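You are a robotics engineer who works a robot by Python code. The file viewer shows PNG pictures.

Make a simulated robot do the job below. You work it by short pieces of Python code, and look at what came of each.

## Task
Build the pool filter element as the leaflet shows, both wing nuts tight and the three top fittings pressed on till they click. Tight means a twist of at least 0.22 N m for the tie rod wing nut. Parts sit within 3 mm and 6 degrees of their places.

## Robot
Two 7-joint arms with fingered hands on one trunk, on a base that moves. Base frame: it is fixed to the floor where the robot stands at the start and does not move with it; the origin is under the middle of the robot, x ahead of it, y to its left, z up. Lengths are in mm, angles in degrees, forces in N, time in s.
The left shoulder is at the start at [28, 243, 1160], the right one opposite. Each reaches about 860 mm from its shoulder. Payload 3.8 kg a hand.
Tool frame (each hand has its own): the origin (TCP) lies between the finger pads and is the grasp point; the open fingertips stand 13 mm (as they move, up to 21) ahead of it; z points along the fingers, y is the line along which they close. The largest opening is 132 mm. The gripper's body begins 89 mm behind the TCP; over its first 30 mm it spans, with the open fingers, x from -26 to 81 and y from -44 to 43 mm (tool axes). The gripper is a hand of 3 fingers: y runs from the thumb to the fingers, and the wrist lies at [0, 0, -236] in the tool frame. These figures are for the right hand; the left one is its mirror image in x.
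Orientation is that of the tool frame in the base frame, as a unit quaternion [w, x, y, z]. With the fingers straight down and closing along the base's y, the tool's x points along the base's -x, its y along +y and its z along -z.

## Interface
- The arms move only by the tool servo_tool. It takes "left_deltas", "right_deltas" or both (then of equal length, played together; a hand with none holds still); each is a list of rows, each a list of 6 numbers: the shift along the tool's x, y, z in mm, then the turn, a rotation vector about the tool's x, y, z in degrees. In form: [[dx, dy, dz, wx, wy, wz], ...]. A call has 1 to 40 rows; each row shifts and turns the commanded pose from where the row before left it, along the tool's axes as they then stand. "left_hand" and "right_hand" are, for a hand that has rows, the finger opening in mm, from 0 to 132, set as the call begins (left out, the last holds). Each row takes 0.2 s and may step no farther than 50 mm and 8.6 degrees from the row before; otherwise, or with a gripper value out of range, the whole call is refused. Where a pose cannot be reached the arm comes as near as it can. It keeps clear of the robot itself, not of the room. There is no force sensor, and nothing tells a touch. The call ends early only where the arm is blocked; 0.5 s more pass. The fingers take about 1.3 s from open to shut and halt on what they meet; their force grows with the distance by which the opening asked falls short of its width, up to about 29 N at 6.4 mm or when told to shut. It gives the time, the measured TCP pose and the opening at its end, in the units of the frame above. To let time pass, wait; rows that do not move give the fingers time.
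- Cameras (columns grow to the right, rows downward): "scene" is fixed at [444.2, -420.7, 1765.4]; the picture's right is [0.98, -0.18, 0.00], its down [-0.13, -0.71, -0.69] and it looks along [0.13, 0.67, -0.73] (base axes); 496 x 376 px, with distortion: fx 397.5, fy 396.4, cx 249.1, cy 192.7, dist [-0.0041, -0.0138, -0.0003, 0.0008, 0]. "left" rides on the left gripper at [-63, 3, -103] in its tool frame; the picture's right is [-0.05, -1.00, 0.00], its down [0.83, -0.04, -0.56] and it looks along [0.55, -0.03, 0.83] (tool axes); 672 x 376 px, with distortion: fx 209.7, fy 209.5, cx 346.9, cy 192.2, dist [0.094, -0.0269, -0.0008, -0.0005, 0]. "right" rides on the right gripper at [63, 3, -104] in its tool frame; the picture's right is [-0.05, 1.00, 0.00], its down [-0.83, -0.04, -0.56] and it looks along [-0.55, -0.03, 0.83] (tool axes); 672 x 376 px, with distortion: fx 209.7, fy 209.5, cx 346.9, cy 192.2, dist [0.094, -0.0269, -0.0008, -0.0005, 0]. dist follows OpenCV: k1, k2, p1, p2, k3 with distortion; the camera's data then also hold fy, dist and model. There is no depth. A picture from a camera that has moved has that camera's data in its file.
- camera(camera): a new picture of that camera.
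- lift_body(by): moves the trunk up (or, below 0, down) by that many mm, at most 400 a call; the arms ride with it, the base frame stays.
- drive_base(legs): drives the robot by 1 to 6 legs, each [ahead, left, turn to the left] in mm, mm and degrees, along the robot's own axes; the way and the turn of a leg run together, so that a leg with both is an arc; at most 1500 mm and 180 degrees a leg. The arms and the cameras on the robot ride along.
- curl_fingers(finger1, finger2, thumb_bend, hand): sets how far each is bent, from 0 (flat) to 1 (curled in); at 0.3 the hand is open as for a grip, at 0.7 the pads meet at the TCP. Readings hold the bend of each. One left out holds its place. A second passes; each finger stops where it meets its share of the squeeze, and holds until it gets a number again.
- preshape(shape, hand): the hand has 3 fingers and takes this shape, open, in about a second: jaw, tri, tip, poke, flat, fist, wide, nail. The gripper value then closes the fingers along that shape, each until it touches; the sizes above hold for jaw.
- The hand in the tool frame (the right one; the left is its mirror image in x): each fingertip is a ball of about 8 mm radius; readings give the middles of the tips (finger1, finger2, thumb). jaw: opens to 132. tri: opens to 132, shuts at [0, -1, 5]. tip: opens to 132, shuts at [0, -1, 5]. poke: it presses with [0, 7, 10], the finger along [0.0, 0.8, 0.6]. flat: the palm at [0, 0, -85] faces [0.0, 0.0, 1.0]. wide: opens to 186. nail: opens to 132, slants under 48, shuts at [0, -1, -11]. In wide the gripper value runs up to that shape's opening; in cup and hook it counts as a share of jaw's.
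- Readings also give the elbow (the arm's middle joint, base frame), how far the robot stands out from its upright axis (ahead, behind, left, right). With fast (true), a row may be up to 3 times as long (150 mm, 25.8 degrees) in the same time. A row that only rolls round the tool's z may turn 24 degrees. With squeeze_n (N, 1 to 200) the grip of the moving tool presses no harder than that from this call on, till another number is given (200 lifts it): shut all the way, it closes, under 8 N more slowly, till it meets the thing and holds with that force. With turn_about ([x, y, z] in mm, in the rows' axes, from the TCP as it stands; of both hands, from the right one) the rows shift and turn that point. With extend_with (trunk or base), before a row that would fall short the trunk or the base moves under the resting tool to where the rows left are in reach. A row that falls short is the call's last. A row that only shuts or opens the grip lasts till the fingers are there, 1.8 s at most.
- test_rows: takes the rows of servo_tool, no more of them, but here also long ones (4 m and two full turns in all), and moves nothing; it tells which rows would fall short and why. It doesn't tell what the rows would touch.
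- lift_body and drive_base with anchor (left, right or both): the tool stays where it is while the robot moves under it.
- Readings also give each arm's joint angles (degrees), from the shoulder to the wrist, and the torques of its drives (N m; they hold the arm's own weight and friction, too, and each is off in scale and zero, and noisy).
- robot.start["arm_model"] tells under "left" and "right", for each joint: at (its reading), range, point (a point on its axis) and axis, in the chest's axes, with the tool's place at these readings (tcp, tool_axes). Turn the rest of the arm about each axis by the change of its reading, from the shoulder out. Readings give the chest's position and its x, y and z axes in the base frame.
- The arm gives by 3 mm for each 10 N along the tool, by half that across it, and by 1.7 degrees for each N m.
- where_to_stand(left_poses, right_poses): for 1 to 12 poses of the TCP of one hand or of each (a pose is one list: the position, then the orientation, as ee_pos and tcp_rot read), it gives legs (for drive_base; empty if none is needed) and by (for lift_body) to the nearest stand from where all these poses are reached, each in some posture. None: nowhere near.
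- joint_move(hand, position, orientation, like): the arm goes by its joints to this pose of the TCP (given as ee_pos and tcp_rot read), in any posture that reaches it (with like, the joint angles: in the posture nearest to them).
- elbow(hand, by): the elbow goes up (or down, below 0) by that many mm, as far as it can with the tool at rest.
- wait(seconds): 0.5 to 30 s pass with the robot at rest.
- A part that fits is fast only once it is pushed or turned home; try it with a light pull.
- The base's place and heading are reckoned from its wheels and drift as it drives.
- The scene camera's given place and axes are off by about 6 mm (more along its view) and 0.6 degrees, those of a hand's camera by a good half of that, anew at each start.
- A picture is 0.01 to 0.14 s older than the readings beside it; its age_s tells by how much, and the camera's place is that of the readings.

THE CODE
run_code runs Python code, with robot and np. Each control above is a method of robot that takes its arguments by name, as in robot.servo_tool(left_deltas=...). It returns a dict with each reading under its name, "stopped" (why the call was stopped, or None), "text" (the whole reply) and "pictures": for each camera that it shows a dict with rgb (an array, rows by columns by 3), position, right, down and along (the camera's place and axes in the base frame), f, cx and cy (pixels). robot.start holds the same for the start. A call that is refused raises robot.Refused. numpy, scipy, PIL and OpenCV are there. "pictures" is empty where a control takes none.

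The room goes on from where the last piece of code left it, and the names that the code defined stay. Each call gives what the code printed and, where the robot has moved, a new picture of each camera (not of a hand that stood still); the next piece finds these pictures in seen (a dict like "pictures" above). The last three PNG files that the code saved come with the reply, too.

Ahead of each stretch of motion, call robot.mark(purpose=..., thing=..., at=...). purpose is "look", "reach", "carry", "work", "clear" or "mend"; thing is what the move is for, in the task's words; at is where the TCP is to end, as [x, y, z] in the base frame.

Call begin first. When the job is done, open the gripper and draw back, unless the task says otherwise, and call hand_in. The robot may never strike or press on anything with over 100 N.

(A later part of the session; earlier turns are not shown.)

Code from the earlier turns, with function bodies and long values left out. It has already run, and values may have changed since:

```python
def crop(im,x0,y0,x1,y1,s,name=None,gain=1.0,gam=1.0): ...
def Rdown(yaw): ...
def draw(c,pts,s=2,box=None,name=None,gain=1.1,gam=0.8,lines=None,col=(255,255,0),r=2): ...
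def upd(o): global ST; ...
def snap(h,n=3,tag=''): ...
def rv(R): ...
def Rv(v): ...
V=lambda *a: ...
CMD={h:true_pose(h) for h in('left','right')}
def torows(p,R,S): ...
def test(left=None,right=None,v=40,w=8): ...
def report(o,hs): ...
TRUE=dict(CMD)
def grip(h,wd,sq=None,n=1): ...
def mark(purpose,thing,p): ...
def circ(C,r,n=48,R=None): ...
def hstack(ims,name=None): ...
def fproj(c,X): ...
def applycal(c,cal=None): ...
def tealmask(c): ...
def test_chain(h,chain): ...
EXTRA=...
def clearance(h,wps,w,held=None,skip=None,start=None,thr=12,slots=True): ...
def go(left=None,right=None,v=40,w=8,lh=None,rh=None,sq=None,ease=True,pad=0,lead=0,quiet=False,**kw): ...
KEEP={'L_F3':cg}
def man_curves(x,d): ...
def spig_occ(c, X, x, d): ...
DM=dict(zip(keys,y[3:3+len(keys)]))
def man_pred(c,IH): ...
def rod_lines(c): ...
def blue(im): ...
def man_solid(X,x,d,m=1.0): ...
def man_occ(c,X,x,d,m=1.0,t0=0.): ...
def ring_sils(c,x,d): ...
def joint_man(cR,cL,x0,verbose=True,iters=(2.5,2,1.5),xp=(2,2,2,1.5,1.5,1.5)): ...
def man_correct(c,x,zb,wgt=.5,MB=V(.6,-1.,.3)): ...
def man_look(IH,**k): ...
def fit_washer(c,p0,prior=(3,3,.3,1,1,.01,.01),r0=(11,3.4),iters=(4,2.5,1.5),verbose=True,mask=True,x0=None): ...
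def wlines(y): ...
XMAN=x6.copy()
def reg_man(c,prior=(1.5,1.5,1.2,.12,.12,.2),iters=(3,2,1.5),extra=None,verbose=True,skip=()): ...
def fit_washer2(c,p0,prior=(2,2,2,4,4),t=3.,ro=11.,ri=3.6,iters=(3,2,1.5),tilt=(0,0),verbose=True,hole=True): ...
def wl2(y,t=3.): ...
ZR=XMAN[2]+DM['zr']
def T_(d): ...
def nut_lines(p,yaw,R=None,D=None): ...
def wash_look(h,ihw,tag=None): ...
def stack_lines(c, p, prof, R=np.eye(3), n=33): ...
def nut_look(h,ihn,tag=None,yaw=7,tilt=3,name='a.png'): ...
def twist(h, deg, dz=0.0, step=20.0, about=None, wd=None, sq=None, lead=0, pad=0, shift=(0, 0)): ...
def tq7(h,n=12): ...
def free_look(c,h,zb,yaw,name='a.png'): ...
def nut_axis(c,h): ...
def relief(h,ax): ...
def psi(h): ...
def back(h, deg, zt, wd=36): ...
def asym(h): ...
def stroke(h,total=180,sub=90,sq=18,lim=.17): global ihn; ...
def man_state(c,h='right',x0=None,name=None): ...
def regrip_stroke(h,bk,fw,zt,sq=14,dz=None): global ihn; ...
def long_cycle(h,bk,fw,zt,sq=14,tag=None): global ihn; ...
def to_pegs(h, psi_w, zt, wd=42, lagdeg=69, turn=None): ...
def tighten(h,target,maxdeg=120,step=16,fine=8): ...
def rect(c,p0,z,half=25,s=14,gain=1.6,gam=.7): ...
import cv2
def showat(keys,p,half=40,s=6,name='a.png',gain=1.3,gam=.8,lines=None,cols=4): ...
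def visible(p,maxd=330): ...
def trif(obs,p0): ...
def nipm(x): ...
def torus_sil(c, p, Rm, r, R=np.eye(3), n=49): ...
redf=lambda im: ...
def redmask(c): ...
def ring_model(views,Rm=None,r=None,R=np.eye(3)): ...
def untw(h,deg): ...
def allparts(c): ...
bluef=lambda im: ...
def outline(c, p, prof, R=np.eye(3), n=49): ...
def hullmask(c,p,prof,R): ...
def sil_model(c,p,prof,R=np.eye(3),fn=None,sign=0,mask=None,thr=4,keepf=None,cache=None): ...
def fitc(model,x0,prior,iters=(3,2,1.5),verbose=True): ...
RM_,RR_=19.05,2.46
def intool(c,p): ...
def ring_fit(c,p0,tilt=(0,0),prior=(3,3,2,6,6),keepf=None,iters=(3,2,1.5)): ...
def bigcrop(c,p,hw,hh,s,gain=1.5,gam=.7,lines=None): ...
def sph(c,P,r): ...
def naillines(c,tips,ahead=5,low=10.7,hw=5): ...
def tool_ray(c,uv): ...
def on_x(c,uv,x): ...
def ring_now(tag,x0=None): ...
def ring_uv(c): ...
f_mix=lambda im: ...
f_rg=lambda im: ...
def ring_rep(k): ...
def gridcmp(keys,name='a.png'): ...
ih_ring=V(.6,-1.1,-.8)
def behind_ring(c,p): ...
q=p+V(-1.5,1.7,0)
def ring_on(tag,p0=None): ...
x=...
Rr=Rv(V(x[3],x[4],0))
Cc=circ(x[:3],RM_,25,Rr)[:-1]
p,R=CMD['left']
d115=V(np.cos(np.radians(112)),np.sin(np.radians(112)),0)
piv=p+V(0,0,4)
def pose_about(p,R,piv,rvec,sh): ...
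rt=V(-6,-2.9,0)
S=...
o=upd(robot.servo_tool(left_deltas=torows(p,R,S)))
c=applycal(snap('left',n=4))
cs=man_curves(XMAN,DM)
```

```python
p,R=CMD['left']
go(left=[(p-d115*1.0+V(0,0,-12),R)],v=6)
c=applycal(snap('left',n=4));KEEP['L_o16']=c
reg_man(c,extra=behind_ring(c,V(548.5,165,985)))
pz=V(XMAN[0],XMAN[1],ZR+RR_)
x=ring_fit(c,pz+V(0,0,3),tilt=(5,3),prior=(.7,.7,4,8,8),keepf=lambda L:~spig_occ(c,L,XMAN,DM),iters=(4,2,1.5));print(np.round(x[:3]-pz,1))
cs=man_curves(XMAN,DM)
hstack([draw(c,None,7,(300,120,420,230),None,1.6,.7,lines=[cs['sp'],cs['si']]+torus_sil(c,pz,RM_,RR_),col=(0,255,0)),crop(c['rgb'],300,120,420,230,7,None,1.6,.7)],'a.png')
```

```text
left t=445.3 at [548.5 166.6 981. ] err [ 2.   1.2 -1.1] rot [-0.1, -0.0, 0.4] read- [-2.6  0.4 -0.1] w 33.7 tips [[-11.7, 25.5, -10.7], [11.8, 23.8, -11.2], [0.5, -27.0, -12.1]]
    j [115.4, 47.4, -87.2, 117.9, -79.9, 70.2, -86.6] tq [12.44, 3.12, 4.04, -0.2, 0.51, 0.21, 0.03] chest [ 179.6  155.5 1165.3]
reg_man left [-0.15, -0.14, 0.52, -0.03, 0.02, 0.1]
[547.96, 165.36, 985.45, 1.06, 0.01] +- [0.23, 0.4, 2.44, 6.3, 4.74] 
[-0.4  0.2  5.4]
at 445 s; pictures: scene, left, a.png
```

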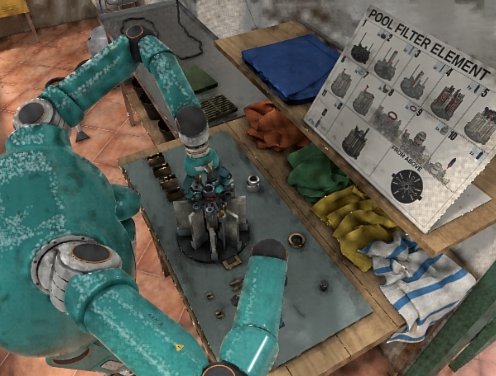

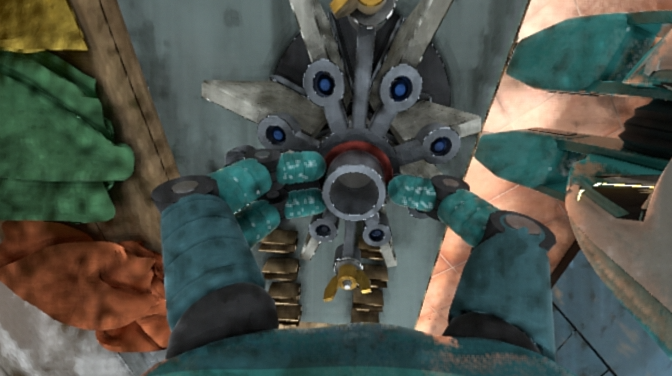

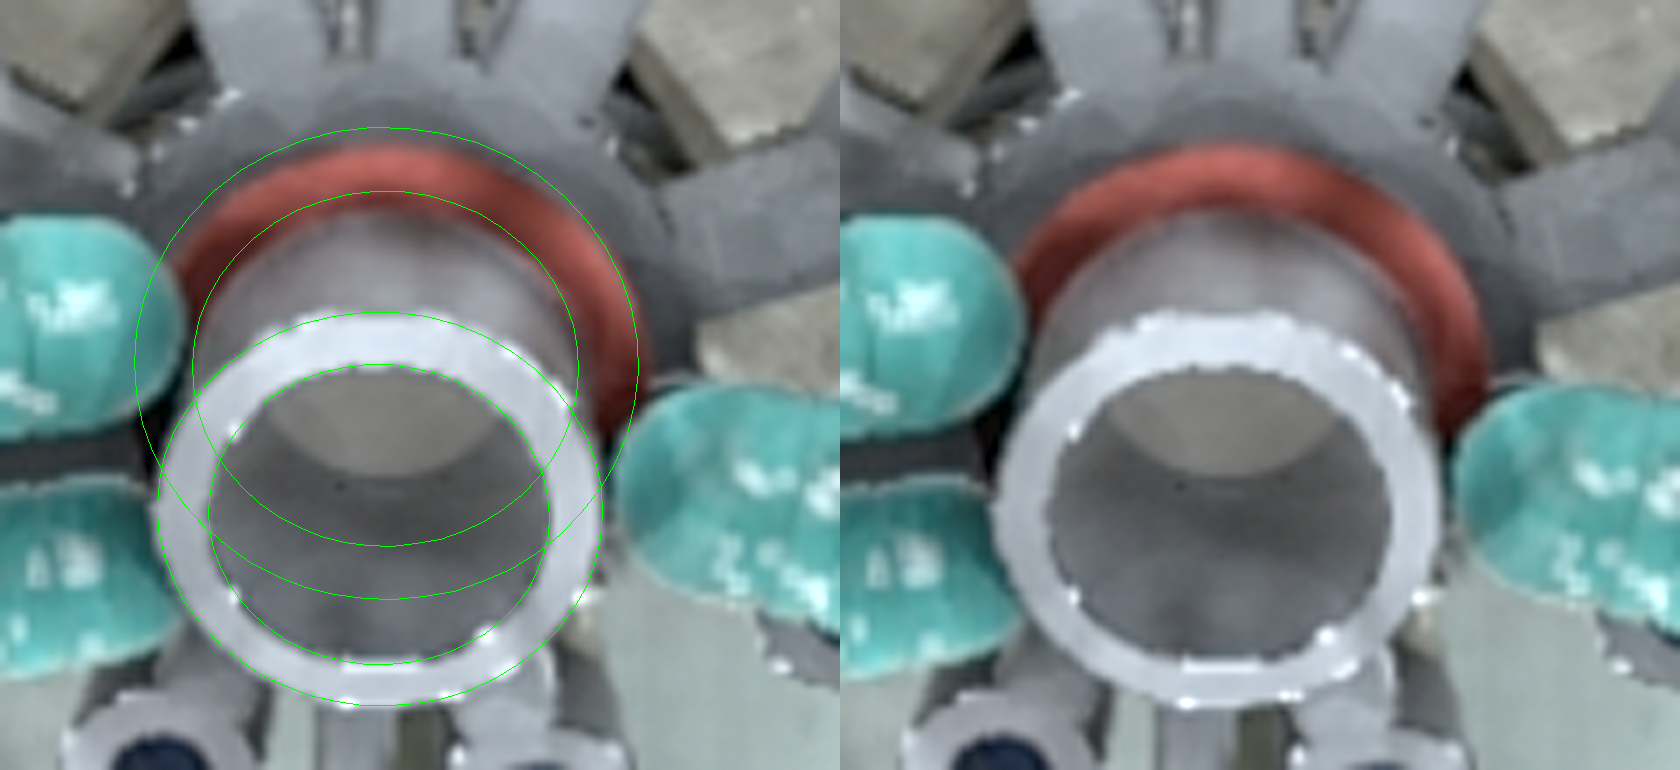

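```python
p,R=CMD['left']
R0=Rdown(-90)
q=p+V(0,0,-2)
top=V(548.5,165,1040)
mark('clear','O-ring',top)
def slerp(Ra,Rb,f): return Ra@Rv(f*rv(Ra.T@Rb))
S=[(q,R),(q,R),(q,R),(q+V(.3,-.3,7),slerp(R,R0,.2)),(q+V(.8,-.8,24),slerp(R,R0,.6)),(q+V(1.5,-.8,45),R0),(top,R0)]
o=upd(robot.servo_tool(left_deltas=torows(p,R,S),left_hand=54));CMD['left']=S[-1];report(o,['left'])
c=applycal(snap('left',n=4));KEEP['L_o17']=c
reg_man(c)
x=ring_fit(c,pz,tilt=(0,0),prior=(.7,.7,4,8,8),keepf=lambda L:~spig_occ(c,L,XMAN,DM),iters=(3,2,1.5));print(np.round(x[:3]-pz,1))
uu=fproj(c,pz).ravel();b=(int(uu[0])-50,int(uu[1])-40,int(uu[0])+50,int(uu[1])+50)
hstack([draw(c,None,8,b,None,1.6,.7,lines=[cs['sp'],cs['si']]+torus_sil(c,pz,RM_,RR_),col=(0,255,0)),crop(c['rgb'],*b,8,None,1.6,.7)],'a.png')
cS=snap('scene');crop(cS['rgb'],175,165,255,225,12,'b.png',1.5,.75)
```

```text
left t=447.1 at [ 549.7  167.8 1037.4] err [ 1.2  2.8 -2.6] rot [-0.2, -0.08, 0.4] read- [-1.1 -0.3 -1.7] w 52.0 tips [[-11.7, 34.7, -6.4], [12.4, 34.2, -6.6], [-0.2, -34.3, -9.0]]
    j [121.7, 45.1, -84.5, 110.0, -68.5, 80.5, -91.6] tq [14.43, 5.08, 5.28, -1.49, 0.06, 0.07, -0.09] chest [ 179.2  155.7 1165.3]
reg_man left [0.33, -0.91, 0.75, 0.04, -0.1, 0.13]
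[548.19, 165.33, 980.73, -0.09, -0.74] +- [0.15, 0.35, 1.2, 4.63, 2.99] 
[-0.1  0.2  0.6]
at 447 s; pictures: scene, left, a.png, b.png
```

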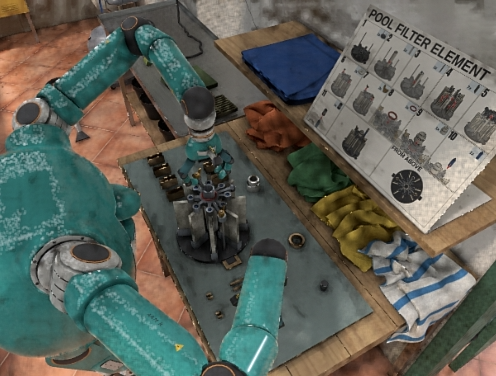

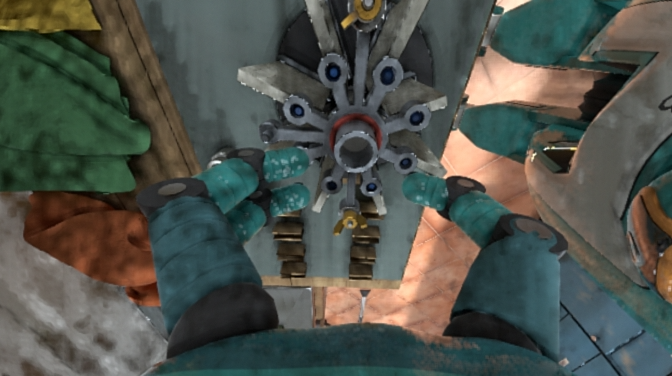

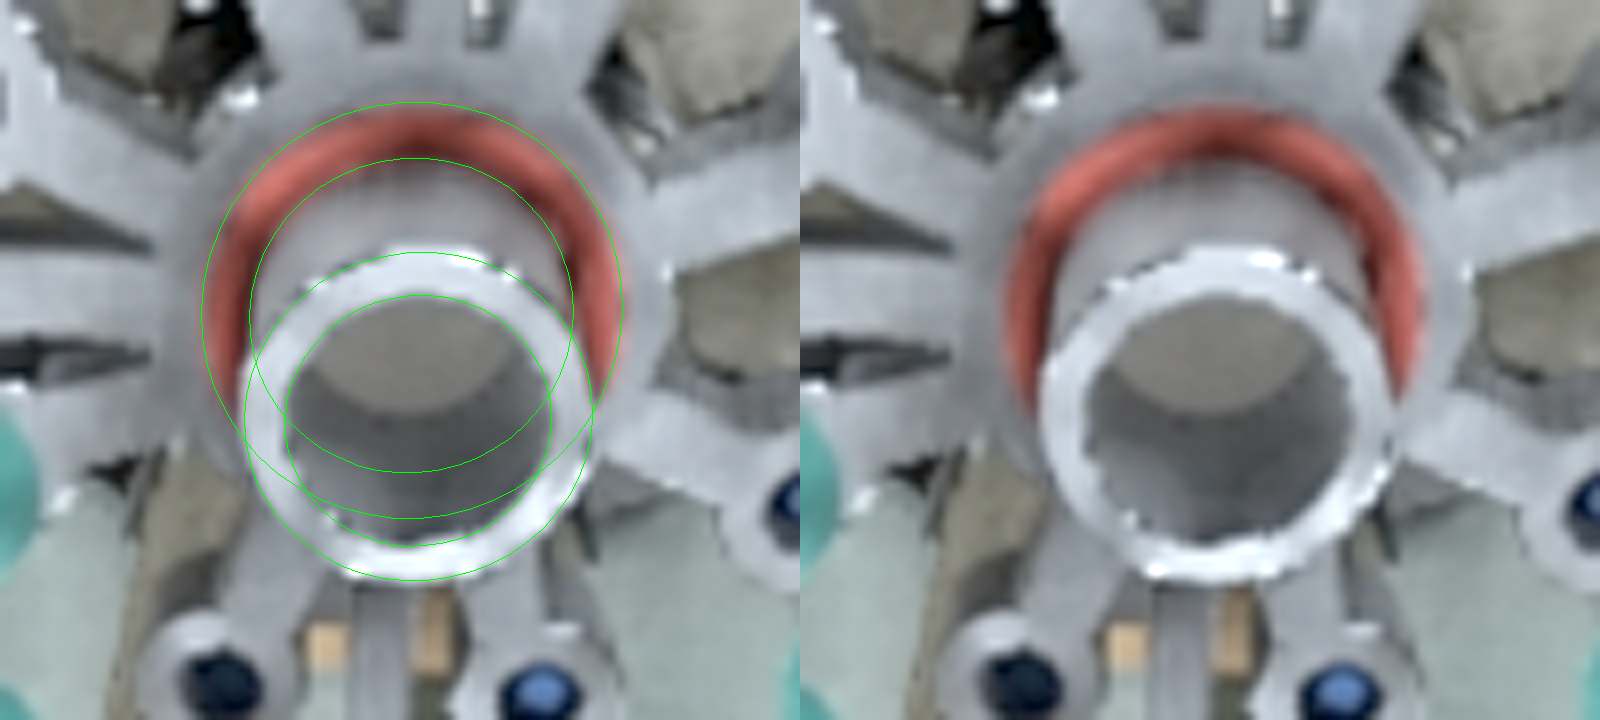

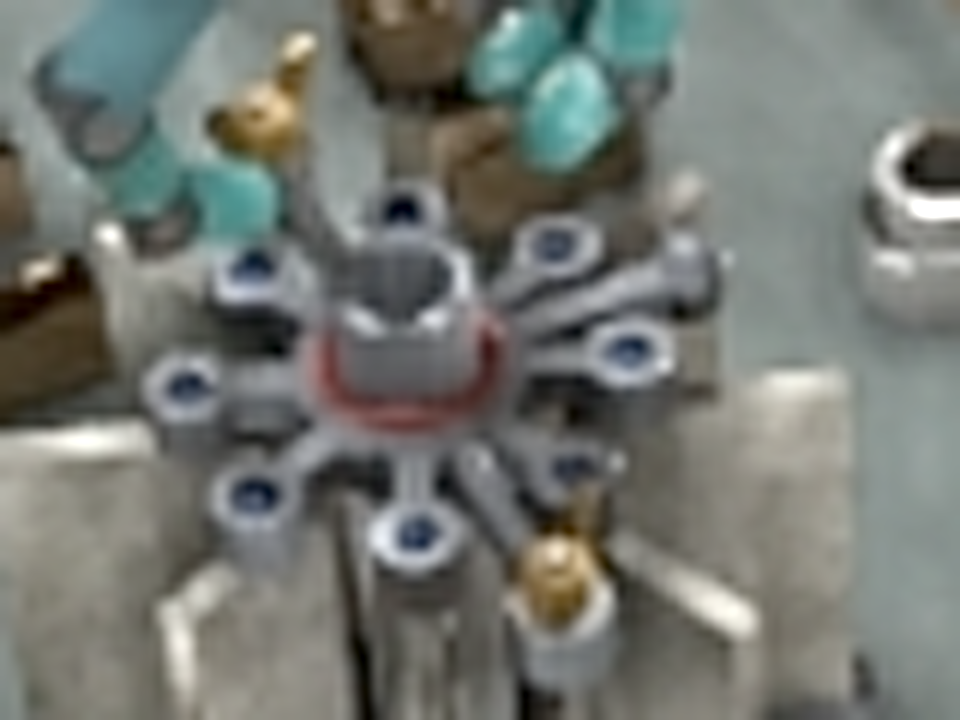

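```python
ks=['L_o1','L_o2','L_o5','L_o7','L_o9','L_n2c']
chs={k:{} for k in ks}
lumf=lambda im:im.mean(-1)
def outlet_top(c,p,R,H,ro=18,ri=13,mask=None,keepf=None):
    out=[]
    for r,sgn in ((ro,1),(ri,-1)):
        L=circ(p+R[:,2]*H,r,49,R);U=fproj(c,L);T=np.gradient(U,axis=0);N=np.c_[T[:,1],-T[:,0]];sg=1 if ((U-U.mean(0))*N).sum()>0 else -1
        o=dict(fn=lumf,sign=-sg*sgn,mask=mask,thr=5,tang=.7)
        if keepf: o['keep']=keepf(L)
        out.append((c,L,o))
    return out
mks={k:tealmask(KEEP[k]) for k in ks}
def om(x):
    out=[]
    for k in ks: out+=outlet_top(KEEP[k],V(x[0],x[1],810),np.eye(3),x[2],x[3],x[4],mks[k])
    return out
xo=fitc(om,[743.6,273.8,43.5,18,13],[3,3,2,1,1],iters=(3,2,1.5))
OUT=V(xo[0],xo[1],810)
OUTP=[(0,25,22.5),(25,xo[2],xo[3])]
showat(ks,OUT+V(0,0,22),50,5,'a.png',1.2,.8,cols=3,lines=lambda c:stack_lines(c,OUT,OUTP)+[circ(OUT+V(0,0,xo[2]),xo[4])])
showat(ks[:3],OUT+V(0,0,22),50,5,'b.png',1.2,.8,cols=3)
```

```text
[744.0, 276.35, 43.72, 17.74, 12.98] +- [0.05, 0.07, 0.04, 0.05, 0.05]
at 447 s; pictures: a.png, b.png
```

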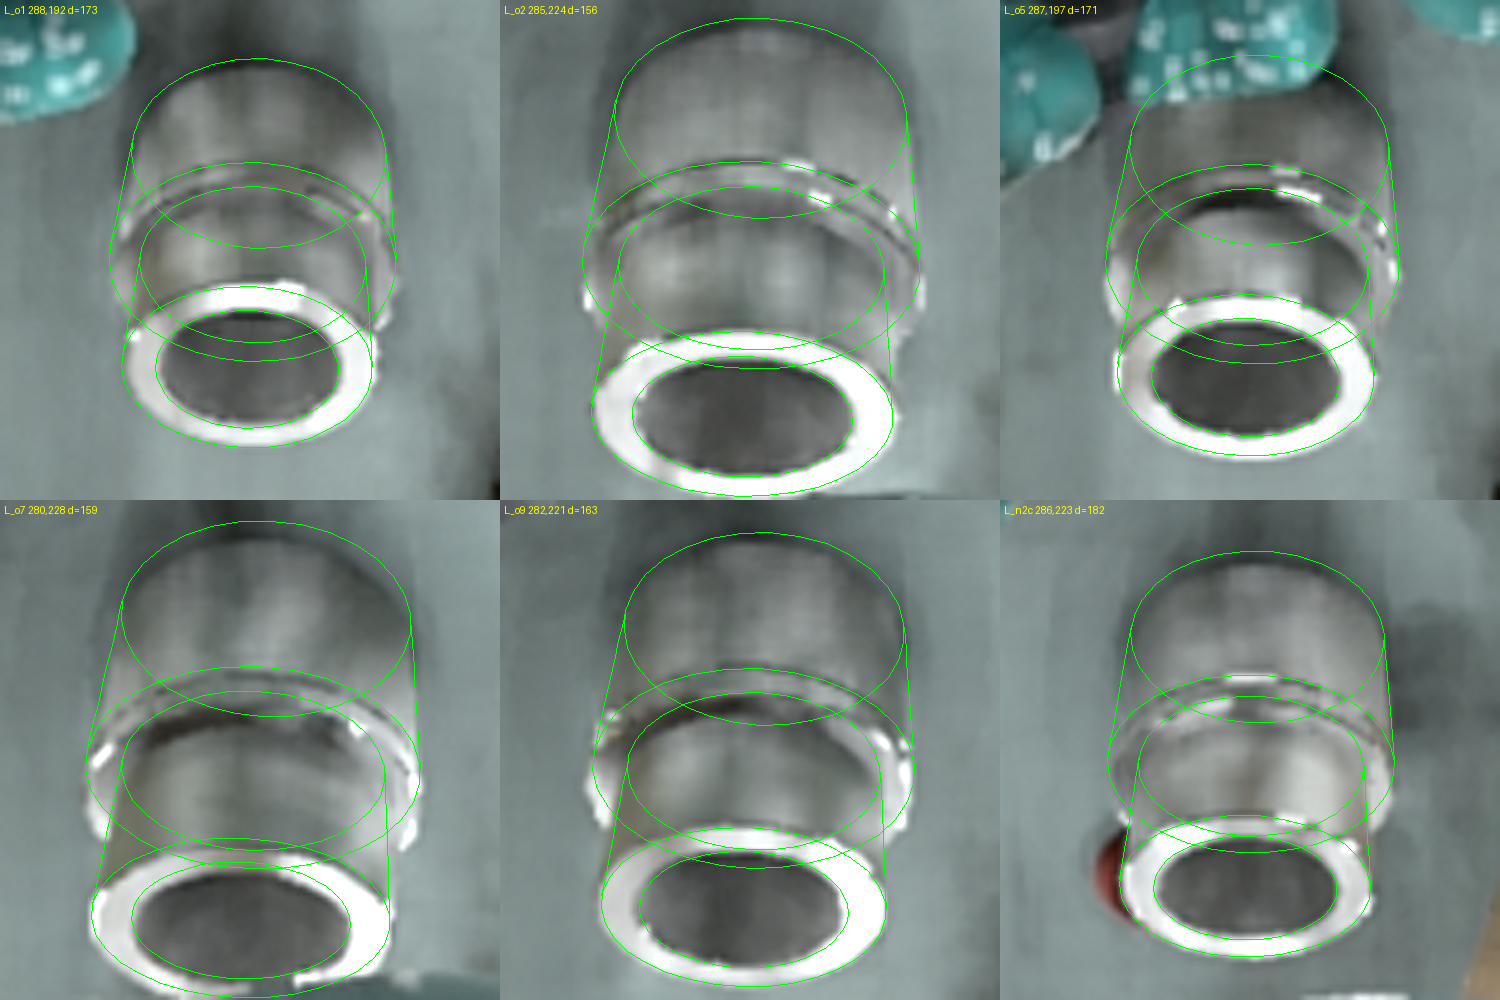

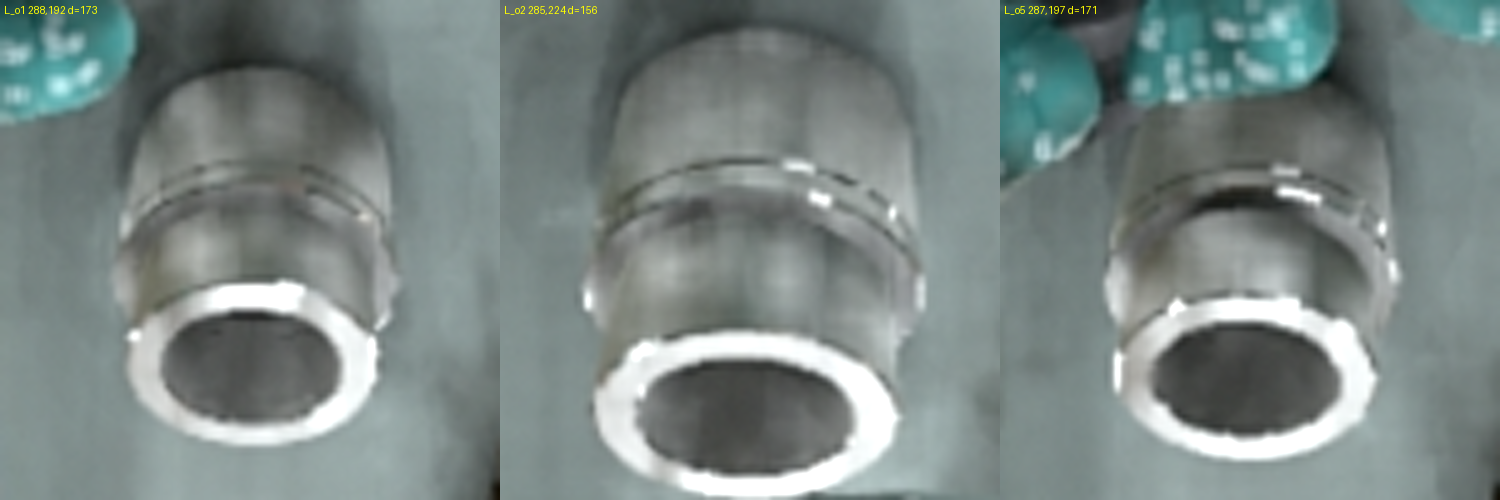

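```python
OUT=V(744.0,276.35,811.0);OUTP=[(0,28.5,22.4),(28.5,42.7,17.75)];OUTH=42.7
EXTRA['outlet']=(V(744,276.35,0),22.5,809,840);EXTRA['neck']=(V(744,276.35,0),17.8,809,853.8)
R=Rdown(-90)
wl=[(V(690,255,1034),R,60),(V(722,274,940),R,30),(V(733,274,884),R)]
clearance('left',wl+[(V(742.5,276,864),R,5),(V(742.5,276,852.5),R)],66,thr=30)
test_chain('left',[wl+[(V(742.5,276,852.5),R)]])
mark('reach','outlet fitting',V(742.5,276.3,852.5))
upd(robot.preshape(shape='jaw',hand='left'))
go(left=wl,v=36,lh=66)
cL=applycal(snap('left',n=4));KEEP['L_u1']=cL
mk=tealmask(cL)
xo=fitc(lambda x:outlet_top(cL,V(x[0],x[1],x[2]),np.eye(3),OUTH,17.75,13,mk),OUT,[3,3,1.5],iters=(4,2,1.5))
print(intool(cL,xo+V(0,0,OUTH)))
bigcrop(cL,xo+V(0,0,25),100,65,7,1.2,.8,stack_lines(cL,xo,OUTP)+[circ(xo+V(0,0,OUTH),13)]).save('a.png')
```

```text
clear: {'hand-outlet': 11.3, 'hand-shelf': 13.1, 'hand-neck': 14.5}
3 every row is in reach
left t=450.7 at [733.4 277.  880.6] err [ 0.4  3.  -3.4] rot [-0.16, -0.04, 0.44] read- [-0.4  1.7  0.7] w 66.2 tips [[-12.0, 41.6, 4.9], [12.3, 40.9, 5.5], [0.5, -41.7, 4.6]]
    j [100.6, 43.1, -92.0, 75.6, -80.4, 73.5, -128.1] tq [16.75, 4.82, 4.8, -0.97, -0.11, -0.04, 0.02] chest [ 178.   156.5 1165.3]
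[743.86, 274.49, 808.89] +- [0.09, 0.23, 0.53] 
[-2.5 10.4 29. ]
at 451 s; pictures: scene, left, a.png
```

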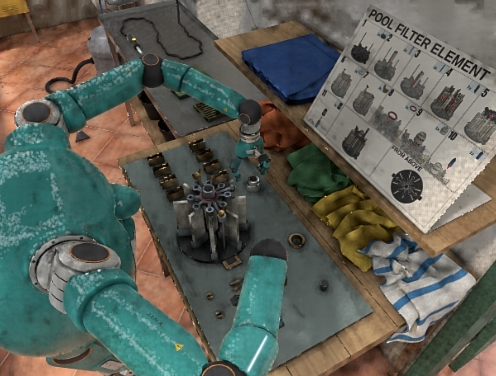

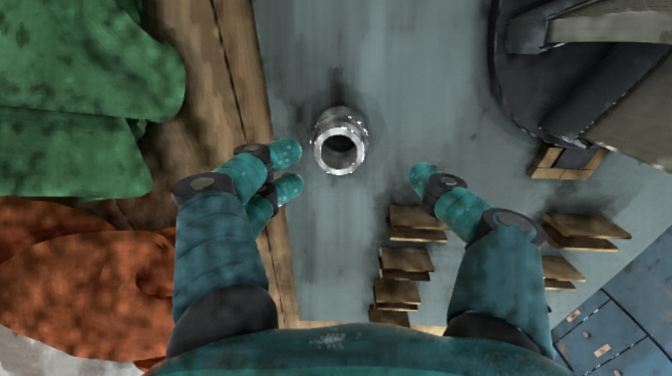

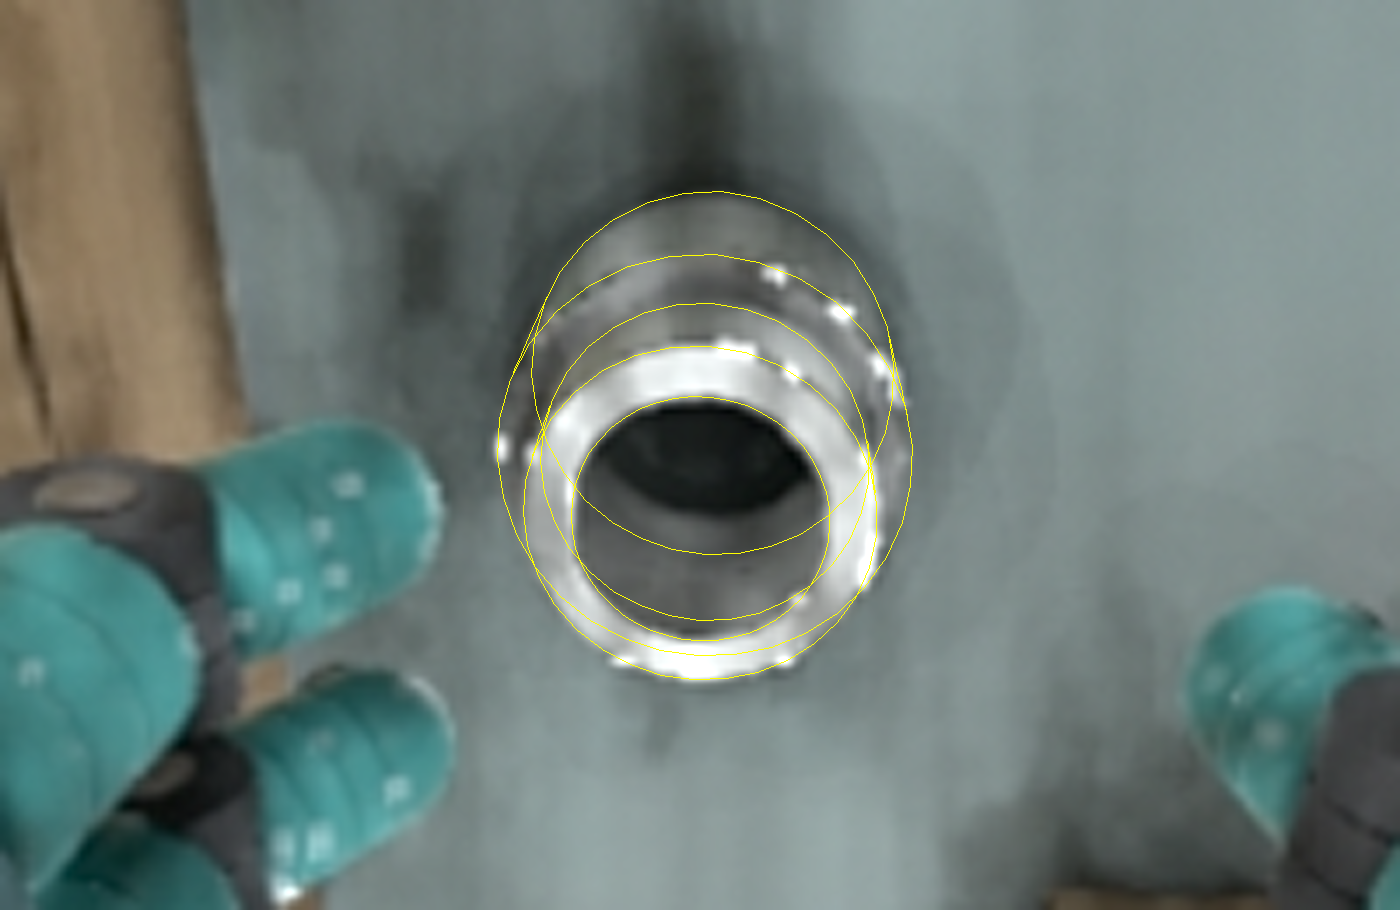

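```python
p,R=CMD['left']
tg=V(741.9,270.9,854.8)
go(left=[(tg+V(0,0,13),R,8),(tg,R)],v=14,lh=54)
cL=applycal(snap('left',n=4));KEEP['L_u2']=cL
mk=tealmask(cL)
xo=fitc(lambda x:outlet_top(cL,V(x[0],x[1],x[2]),np.eye(3),OUTH,17.75,13,mk),V(743.9,274.5,810),[3,3,1.5],iters=(4,2,1.5))
print(intool(cL,xo+V(0,0,OUTH)))
bigcrop(cL,xo+V(0,0,25),100,65,7,1.2,.8,stack_lines(cL,xo,OUTP)+[circ(xo+V(0,0,OUTH),13)]).save('a.png')
```

```text
left t=451.8 at [742.9 275.4 852.6] err [ 1.   4.5 -2.2] rot [-0.11, -0.16, 0.37] read- [-1.9 -0.6 -0.9] w 53.4 tips [[-11.9, 34.4, 4.6], [11.9, 35.1, 4.9], [-0.1, -36.4, 4.6]]
    j [98.0, 39.8, -92.5, 70.7, -81.4, 71.7, -130.0] tq [17.54, 5.38, 4.8, -0.6, -0.05, -0.09, 0.03] chest [ 178.   156.5 1165.3]
[744.6, 276.51, 810.35] +- [0.08, 0.24, 0.39] 
[ 1.1  1.7 -0.5]
at 452 s; pictures: scene, left, a.png
```

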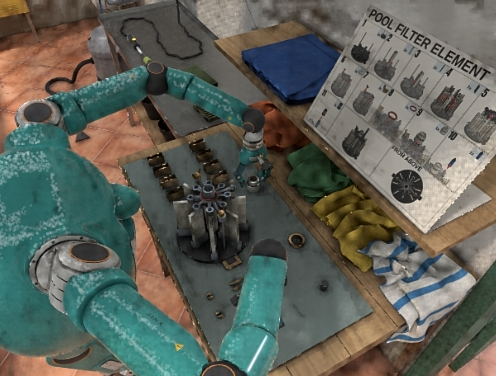

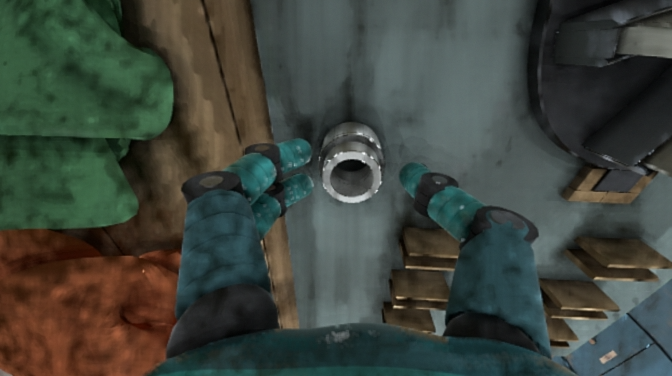

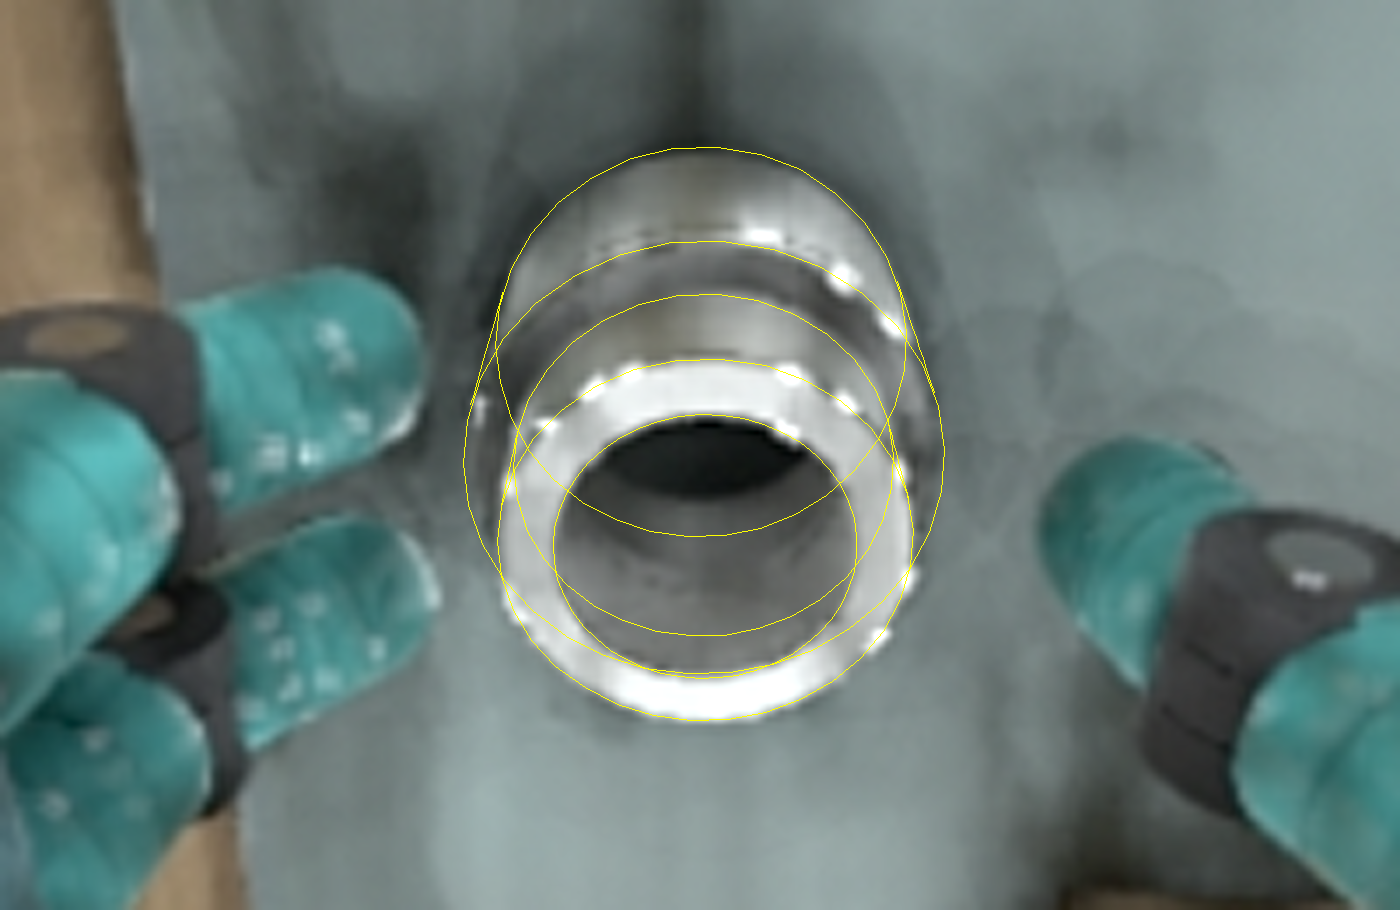

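```python
grip('left',0,sq=200,n=1)
def outlet_fit(c,p0,tilt=(0,0),prior=(3,3,2,3,3),iters=(3,2,1.5),body=True,name=None,extra=None):
    # x: top centre, tilt
    mk=tealmask(c);ch={}
    def m(x):
        R=Rv(V(x[3],x[4],0));b=x[:3]-R[:,2]*OUTH
        out=outlet_top(c,b,R,OUTH,17.75,13,mk)
        if body: out+=sil_model(c,b,OUTP[:1],R,fn=None,sign=0,mask=mk,thr=3,cache=ch,keepf=lambda L:(L[:,2]<p0[2]-OUTH+24))
        return out
    x=fitc(m,np.r_[p0,tilt],prior,iters=iters);R=Rv(V(x[3],x[4],0));b=x[:3]-R[:,2]*OUTH
    if name: hstack([bigcrop(c,b+V(0,0,28),55,55,7,1.3,.8,stack_lines(c,b,OUTP,R)+[circ(x[:3],13,33,R)]+(extra or [])),bigcrop(c,b+V(0,0,28),55,55,7,1.3,.8)],name)
    return x,b,R
cL=applycal(snap('left',n=4));KEEP['L_u3']=cL
x,b,Ro=outlet_fit(cL,xo+V(0,0,OUTH),name='a.png');print('top',intool(cL,x[:3]),'bottom',intool(cL,b))
```

```text
left t=453.3 at [743.1 275.4 853. ] err [ 1.2  4.5 -1.8] rot [-0.11, -0.24, 0.37] read- [-1.8 -0.7 -0.8] w 26.0 tips [[-12.3, 22.4, 5.3], [12.4, 22.5, 5.8], [0.4, -20.5, 3.6]]
    j [98.0, 39.9, -92.5, 70.8, -81.5, 71.6, -129.9] tq [17.5, 5.5, 4.79, -0.43, 0.04, 0.04, 0.06] chest [ 178.1  156.5 1165.3]
[744.23, 276.75, 853.08, 0.47, 1.07] +- [0.13, 0.24, 0.42, 0.29, 0.3] 
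top [ 1.3  1.2 -0.1] bottom [ 1.8  0.2 42.6]
at 453 s; pictures: scene, left, a.png
```

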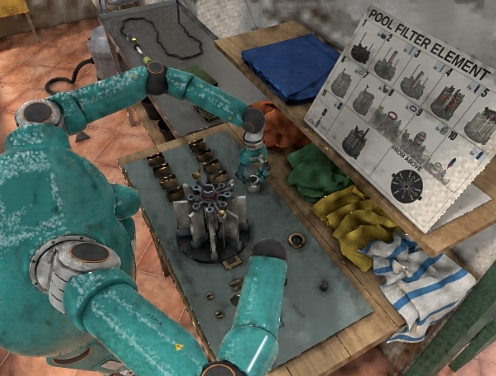

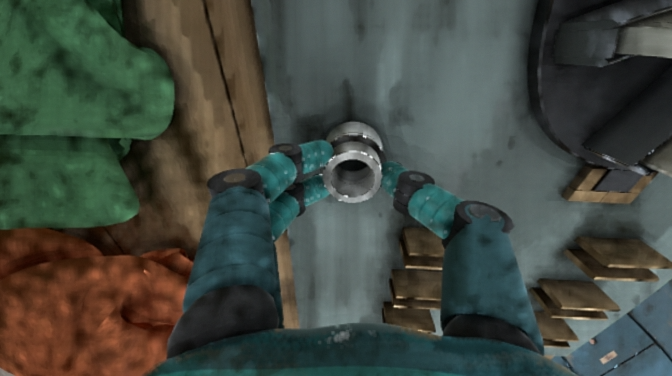

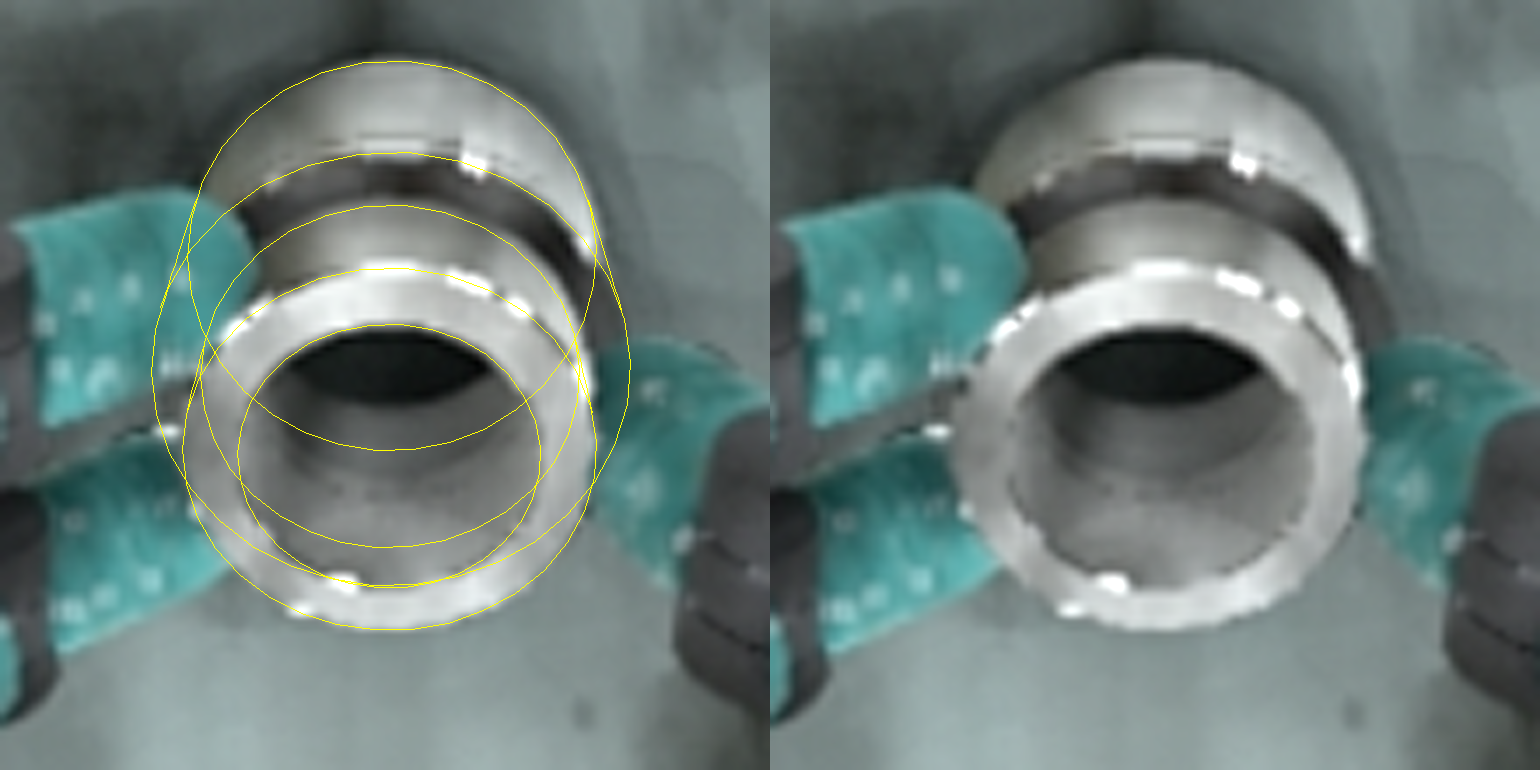

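```python
ih_out=intool(cL,x[:3])
p,R=CMD['left']
wl=[(p+V(-1,0,14),R,8),(V(718,266,950),R,40),(V(690,245,1066),R,60),(V(552,165,1066),R,8),(V(546.1,161.9,1058),R)]
del EXTRA['outlet'],EXTRA['neck']
clearance('left',wl,30,thr=30);test(left=wl)
mark('carry','outlet fitting',V(547.6,163.6,1025))
go(left=wl,v=32)
def behind_out(c,b,R):
    Hs=hullmask(c,b,OUTP,R)
    def f(X):
        U=fproj(c,X);return np.array([max(cv2.pointPolygonTest(H,(float(u[0]),float(u[1])),True) for H in Hs) for u in U])>-3
    return f
def out_look(tag,name='a.png'):
    c=applycal(snap('left',n=4));KEEP[tag]=c
    t=c['tool'][0]+c['tool'][1]@ih_out
    reg_man(c,extra=behind_out(c,t-V(0,0,OUTH),np.eye(3)))
    cs=man_curves(XMAN,DM)
    x,b,Ro=outlet_fit(c,t+c['dv'][:3],name=name,extra=[cs['sp'],circ(V(XMAN[0],XMAN[1],ZR+RR_),RM_+RR_),circ(V(XMAN[0],XMAN[1],ZR),26)])
    print('bottom off spigot top',np.round(b-V(XMAN[0],XMAN[1],1005.9),2),'top off',np.round(x[:2]-XMAN[:2],2),'z',round(x[2],2),'in tool',intool(c,x[:3]-c['dv'][:3]))
    return c,x,b
cL,x,b=out_look('L_u4')
```

```text
clear: {'hand-shelf': 13.4}
11 rows: every row is in reach
left fingertips at the last pose, as now bent (base frame): [[495.0, 317.0, 1050.0], [488.0, 340.0, 1049.0], [451.0, 315.0, 1050.0]]
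left t=456.6 at [ 545.9  163.7 1054.8] err [-0.2  1.8 -3.2] rot [-0.15, -0.06, 0.33] read- [-0.3 -0.1  0.7] w 26.6 tips [[-11.6, 22.0, 6.6], [12.4, 22.5, 5.8], [0.3, -20.0, 2.9]]
    j [122.4, 44.6, -83.4, 108.9, -66.8, 81.9, -91.8] tq [14.17, 4.13, 5.23, -2.28, 0.1, 0.14, -0.04] chest [ 177.7  154.9 1166. ]
reg_man left [0.24, -1.1, 2.14, 0.05, 0.03, 0.12]
[548.32, 163.83, 1057.24, 0.05, 3.81] +- [0.11, 0.24, 0.4, 0.3, 0.29] 
bottom off spigot top [-2.8 -1.3  8.7] top off [-0.  -1.3] z 1057.24 in tool [ 1.2  2.1 -0.3]
at 457 s; pictures: scene, left, a.png
```

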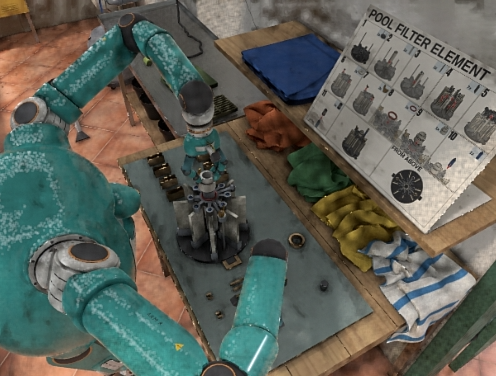

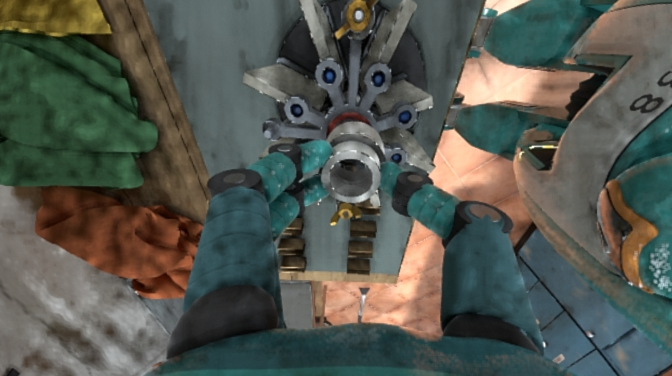

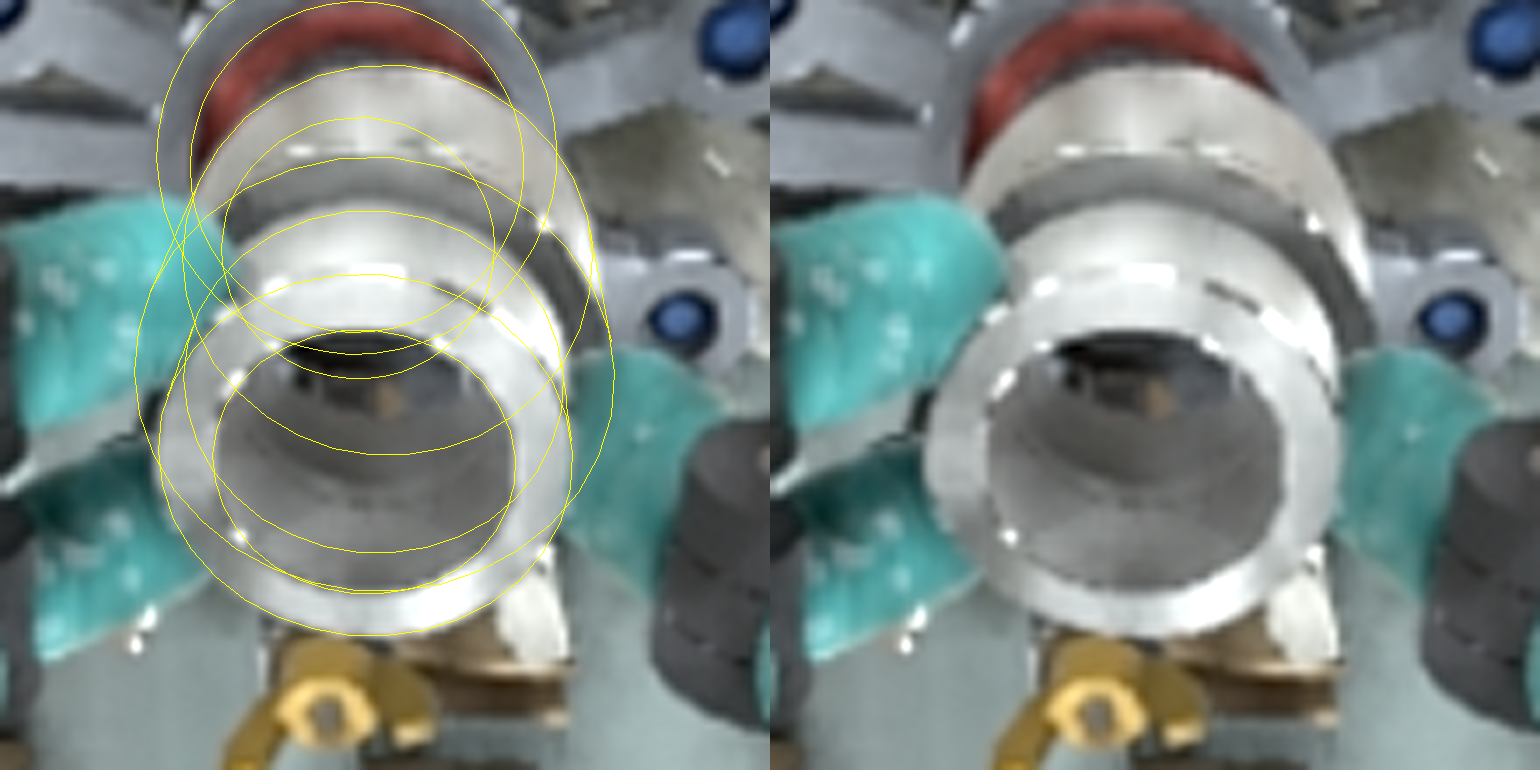

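```python
def correct(h,b_est,off,tilt,dz):
    # b_est: the load's lower end as measured; turn by -tilt about it, shift by -off, go down by dz
    p,R=CMD[h];piv=p+(b_est-(TRUE[h][0]));Q=Rv(-V(tilt[0],tilt[1],0))
    return piv+Q@(p-piv)+V(-off[0],-off[1],-dz),Q@R
ih_out=intool(cL,x[:3]-cL['dv'][:3])
q=correct('left',b-cL['dv'][:3],b[:2]-XMAN[:2],x[3:5],5.5)
go(left=[q],v=3,w=2)
cL,x,b=out_look('L_u5')
```

```text
left t=457.4 at [ 546.6  166.3 1050.4] err [ 0.5  3.1 -2. ] rot [0.04, -0.03, 0.36] read- [-1.3 -0.5 -0.7] w 26.6 tips [[-11.6, 22.0, 6.6], [12.4, 22.5, 5.8], [0.3, -20.0, 2.9]]
    j [123.0, 45.2, -84.2, 112.4, -70.6, 80.2, -88.7] tq [14.48, 4.68, 5.23, -2.24, -0.04, -0.03, 0.01] chest [ 177.4  154.9 1166. ]
reg_man left [-0.35, -1.28, 1.28, 0.04, -0.02, 0.1]
[548.42, 165.73, 1052.71, 0.67, -0.07] +- [0.1, 0.22, 0.37, 0.29, 0.28] 
bottom off spigot top [0.1 1.1 4.1] top off [0.1 0.6] z 1052.71 in tool [ 0.7  2.2 -0.8]
at 457 s; pictures: scene, left, a.png
```

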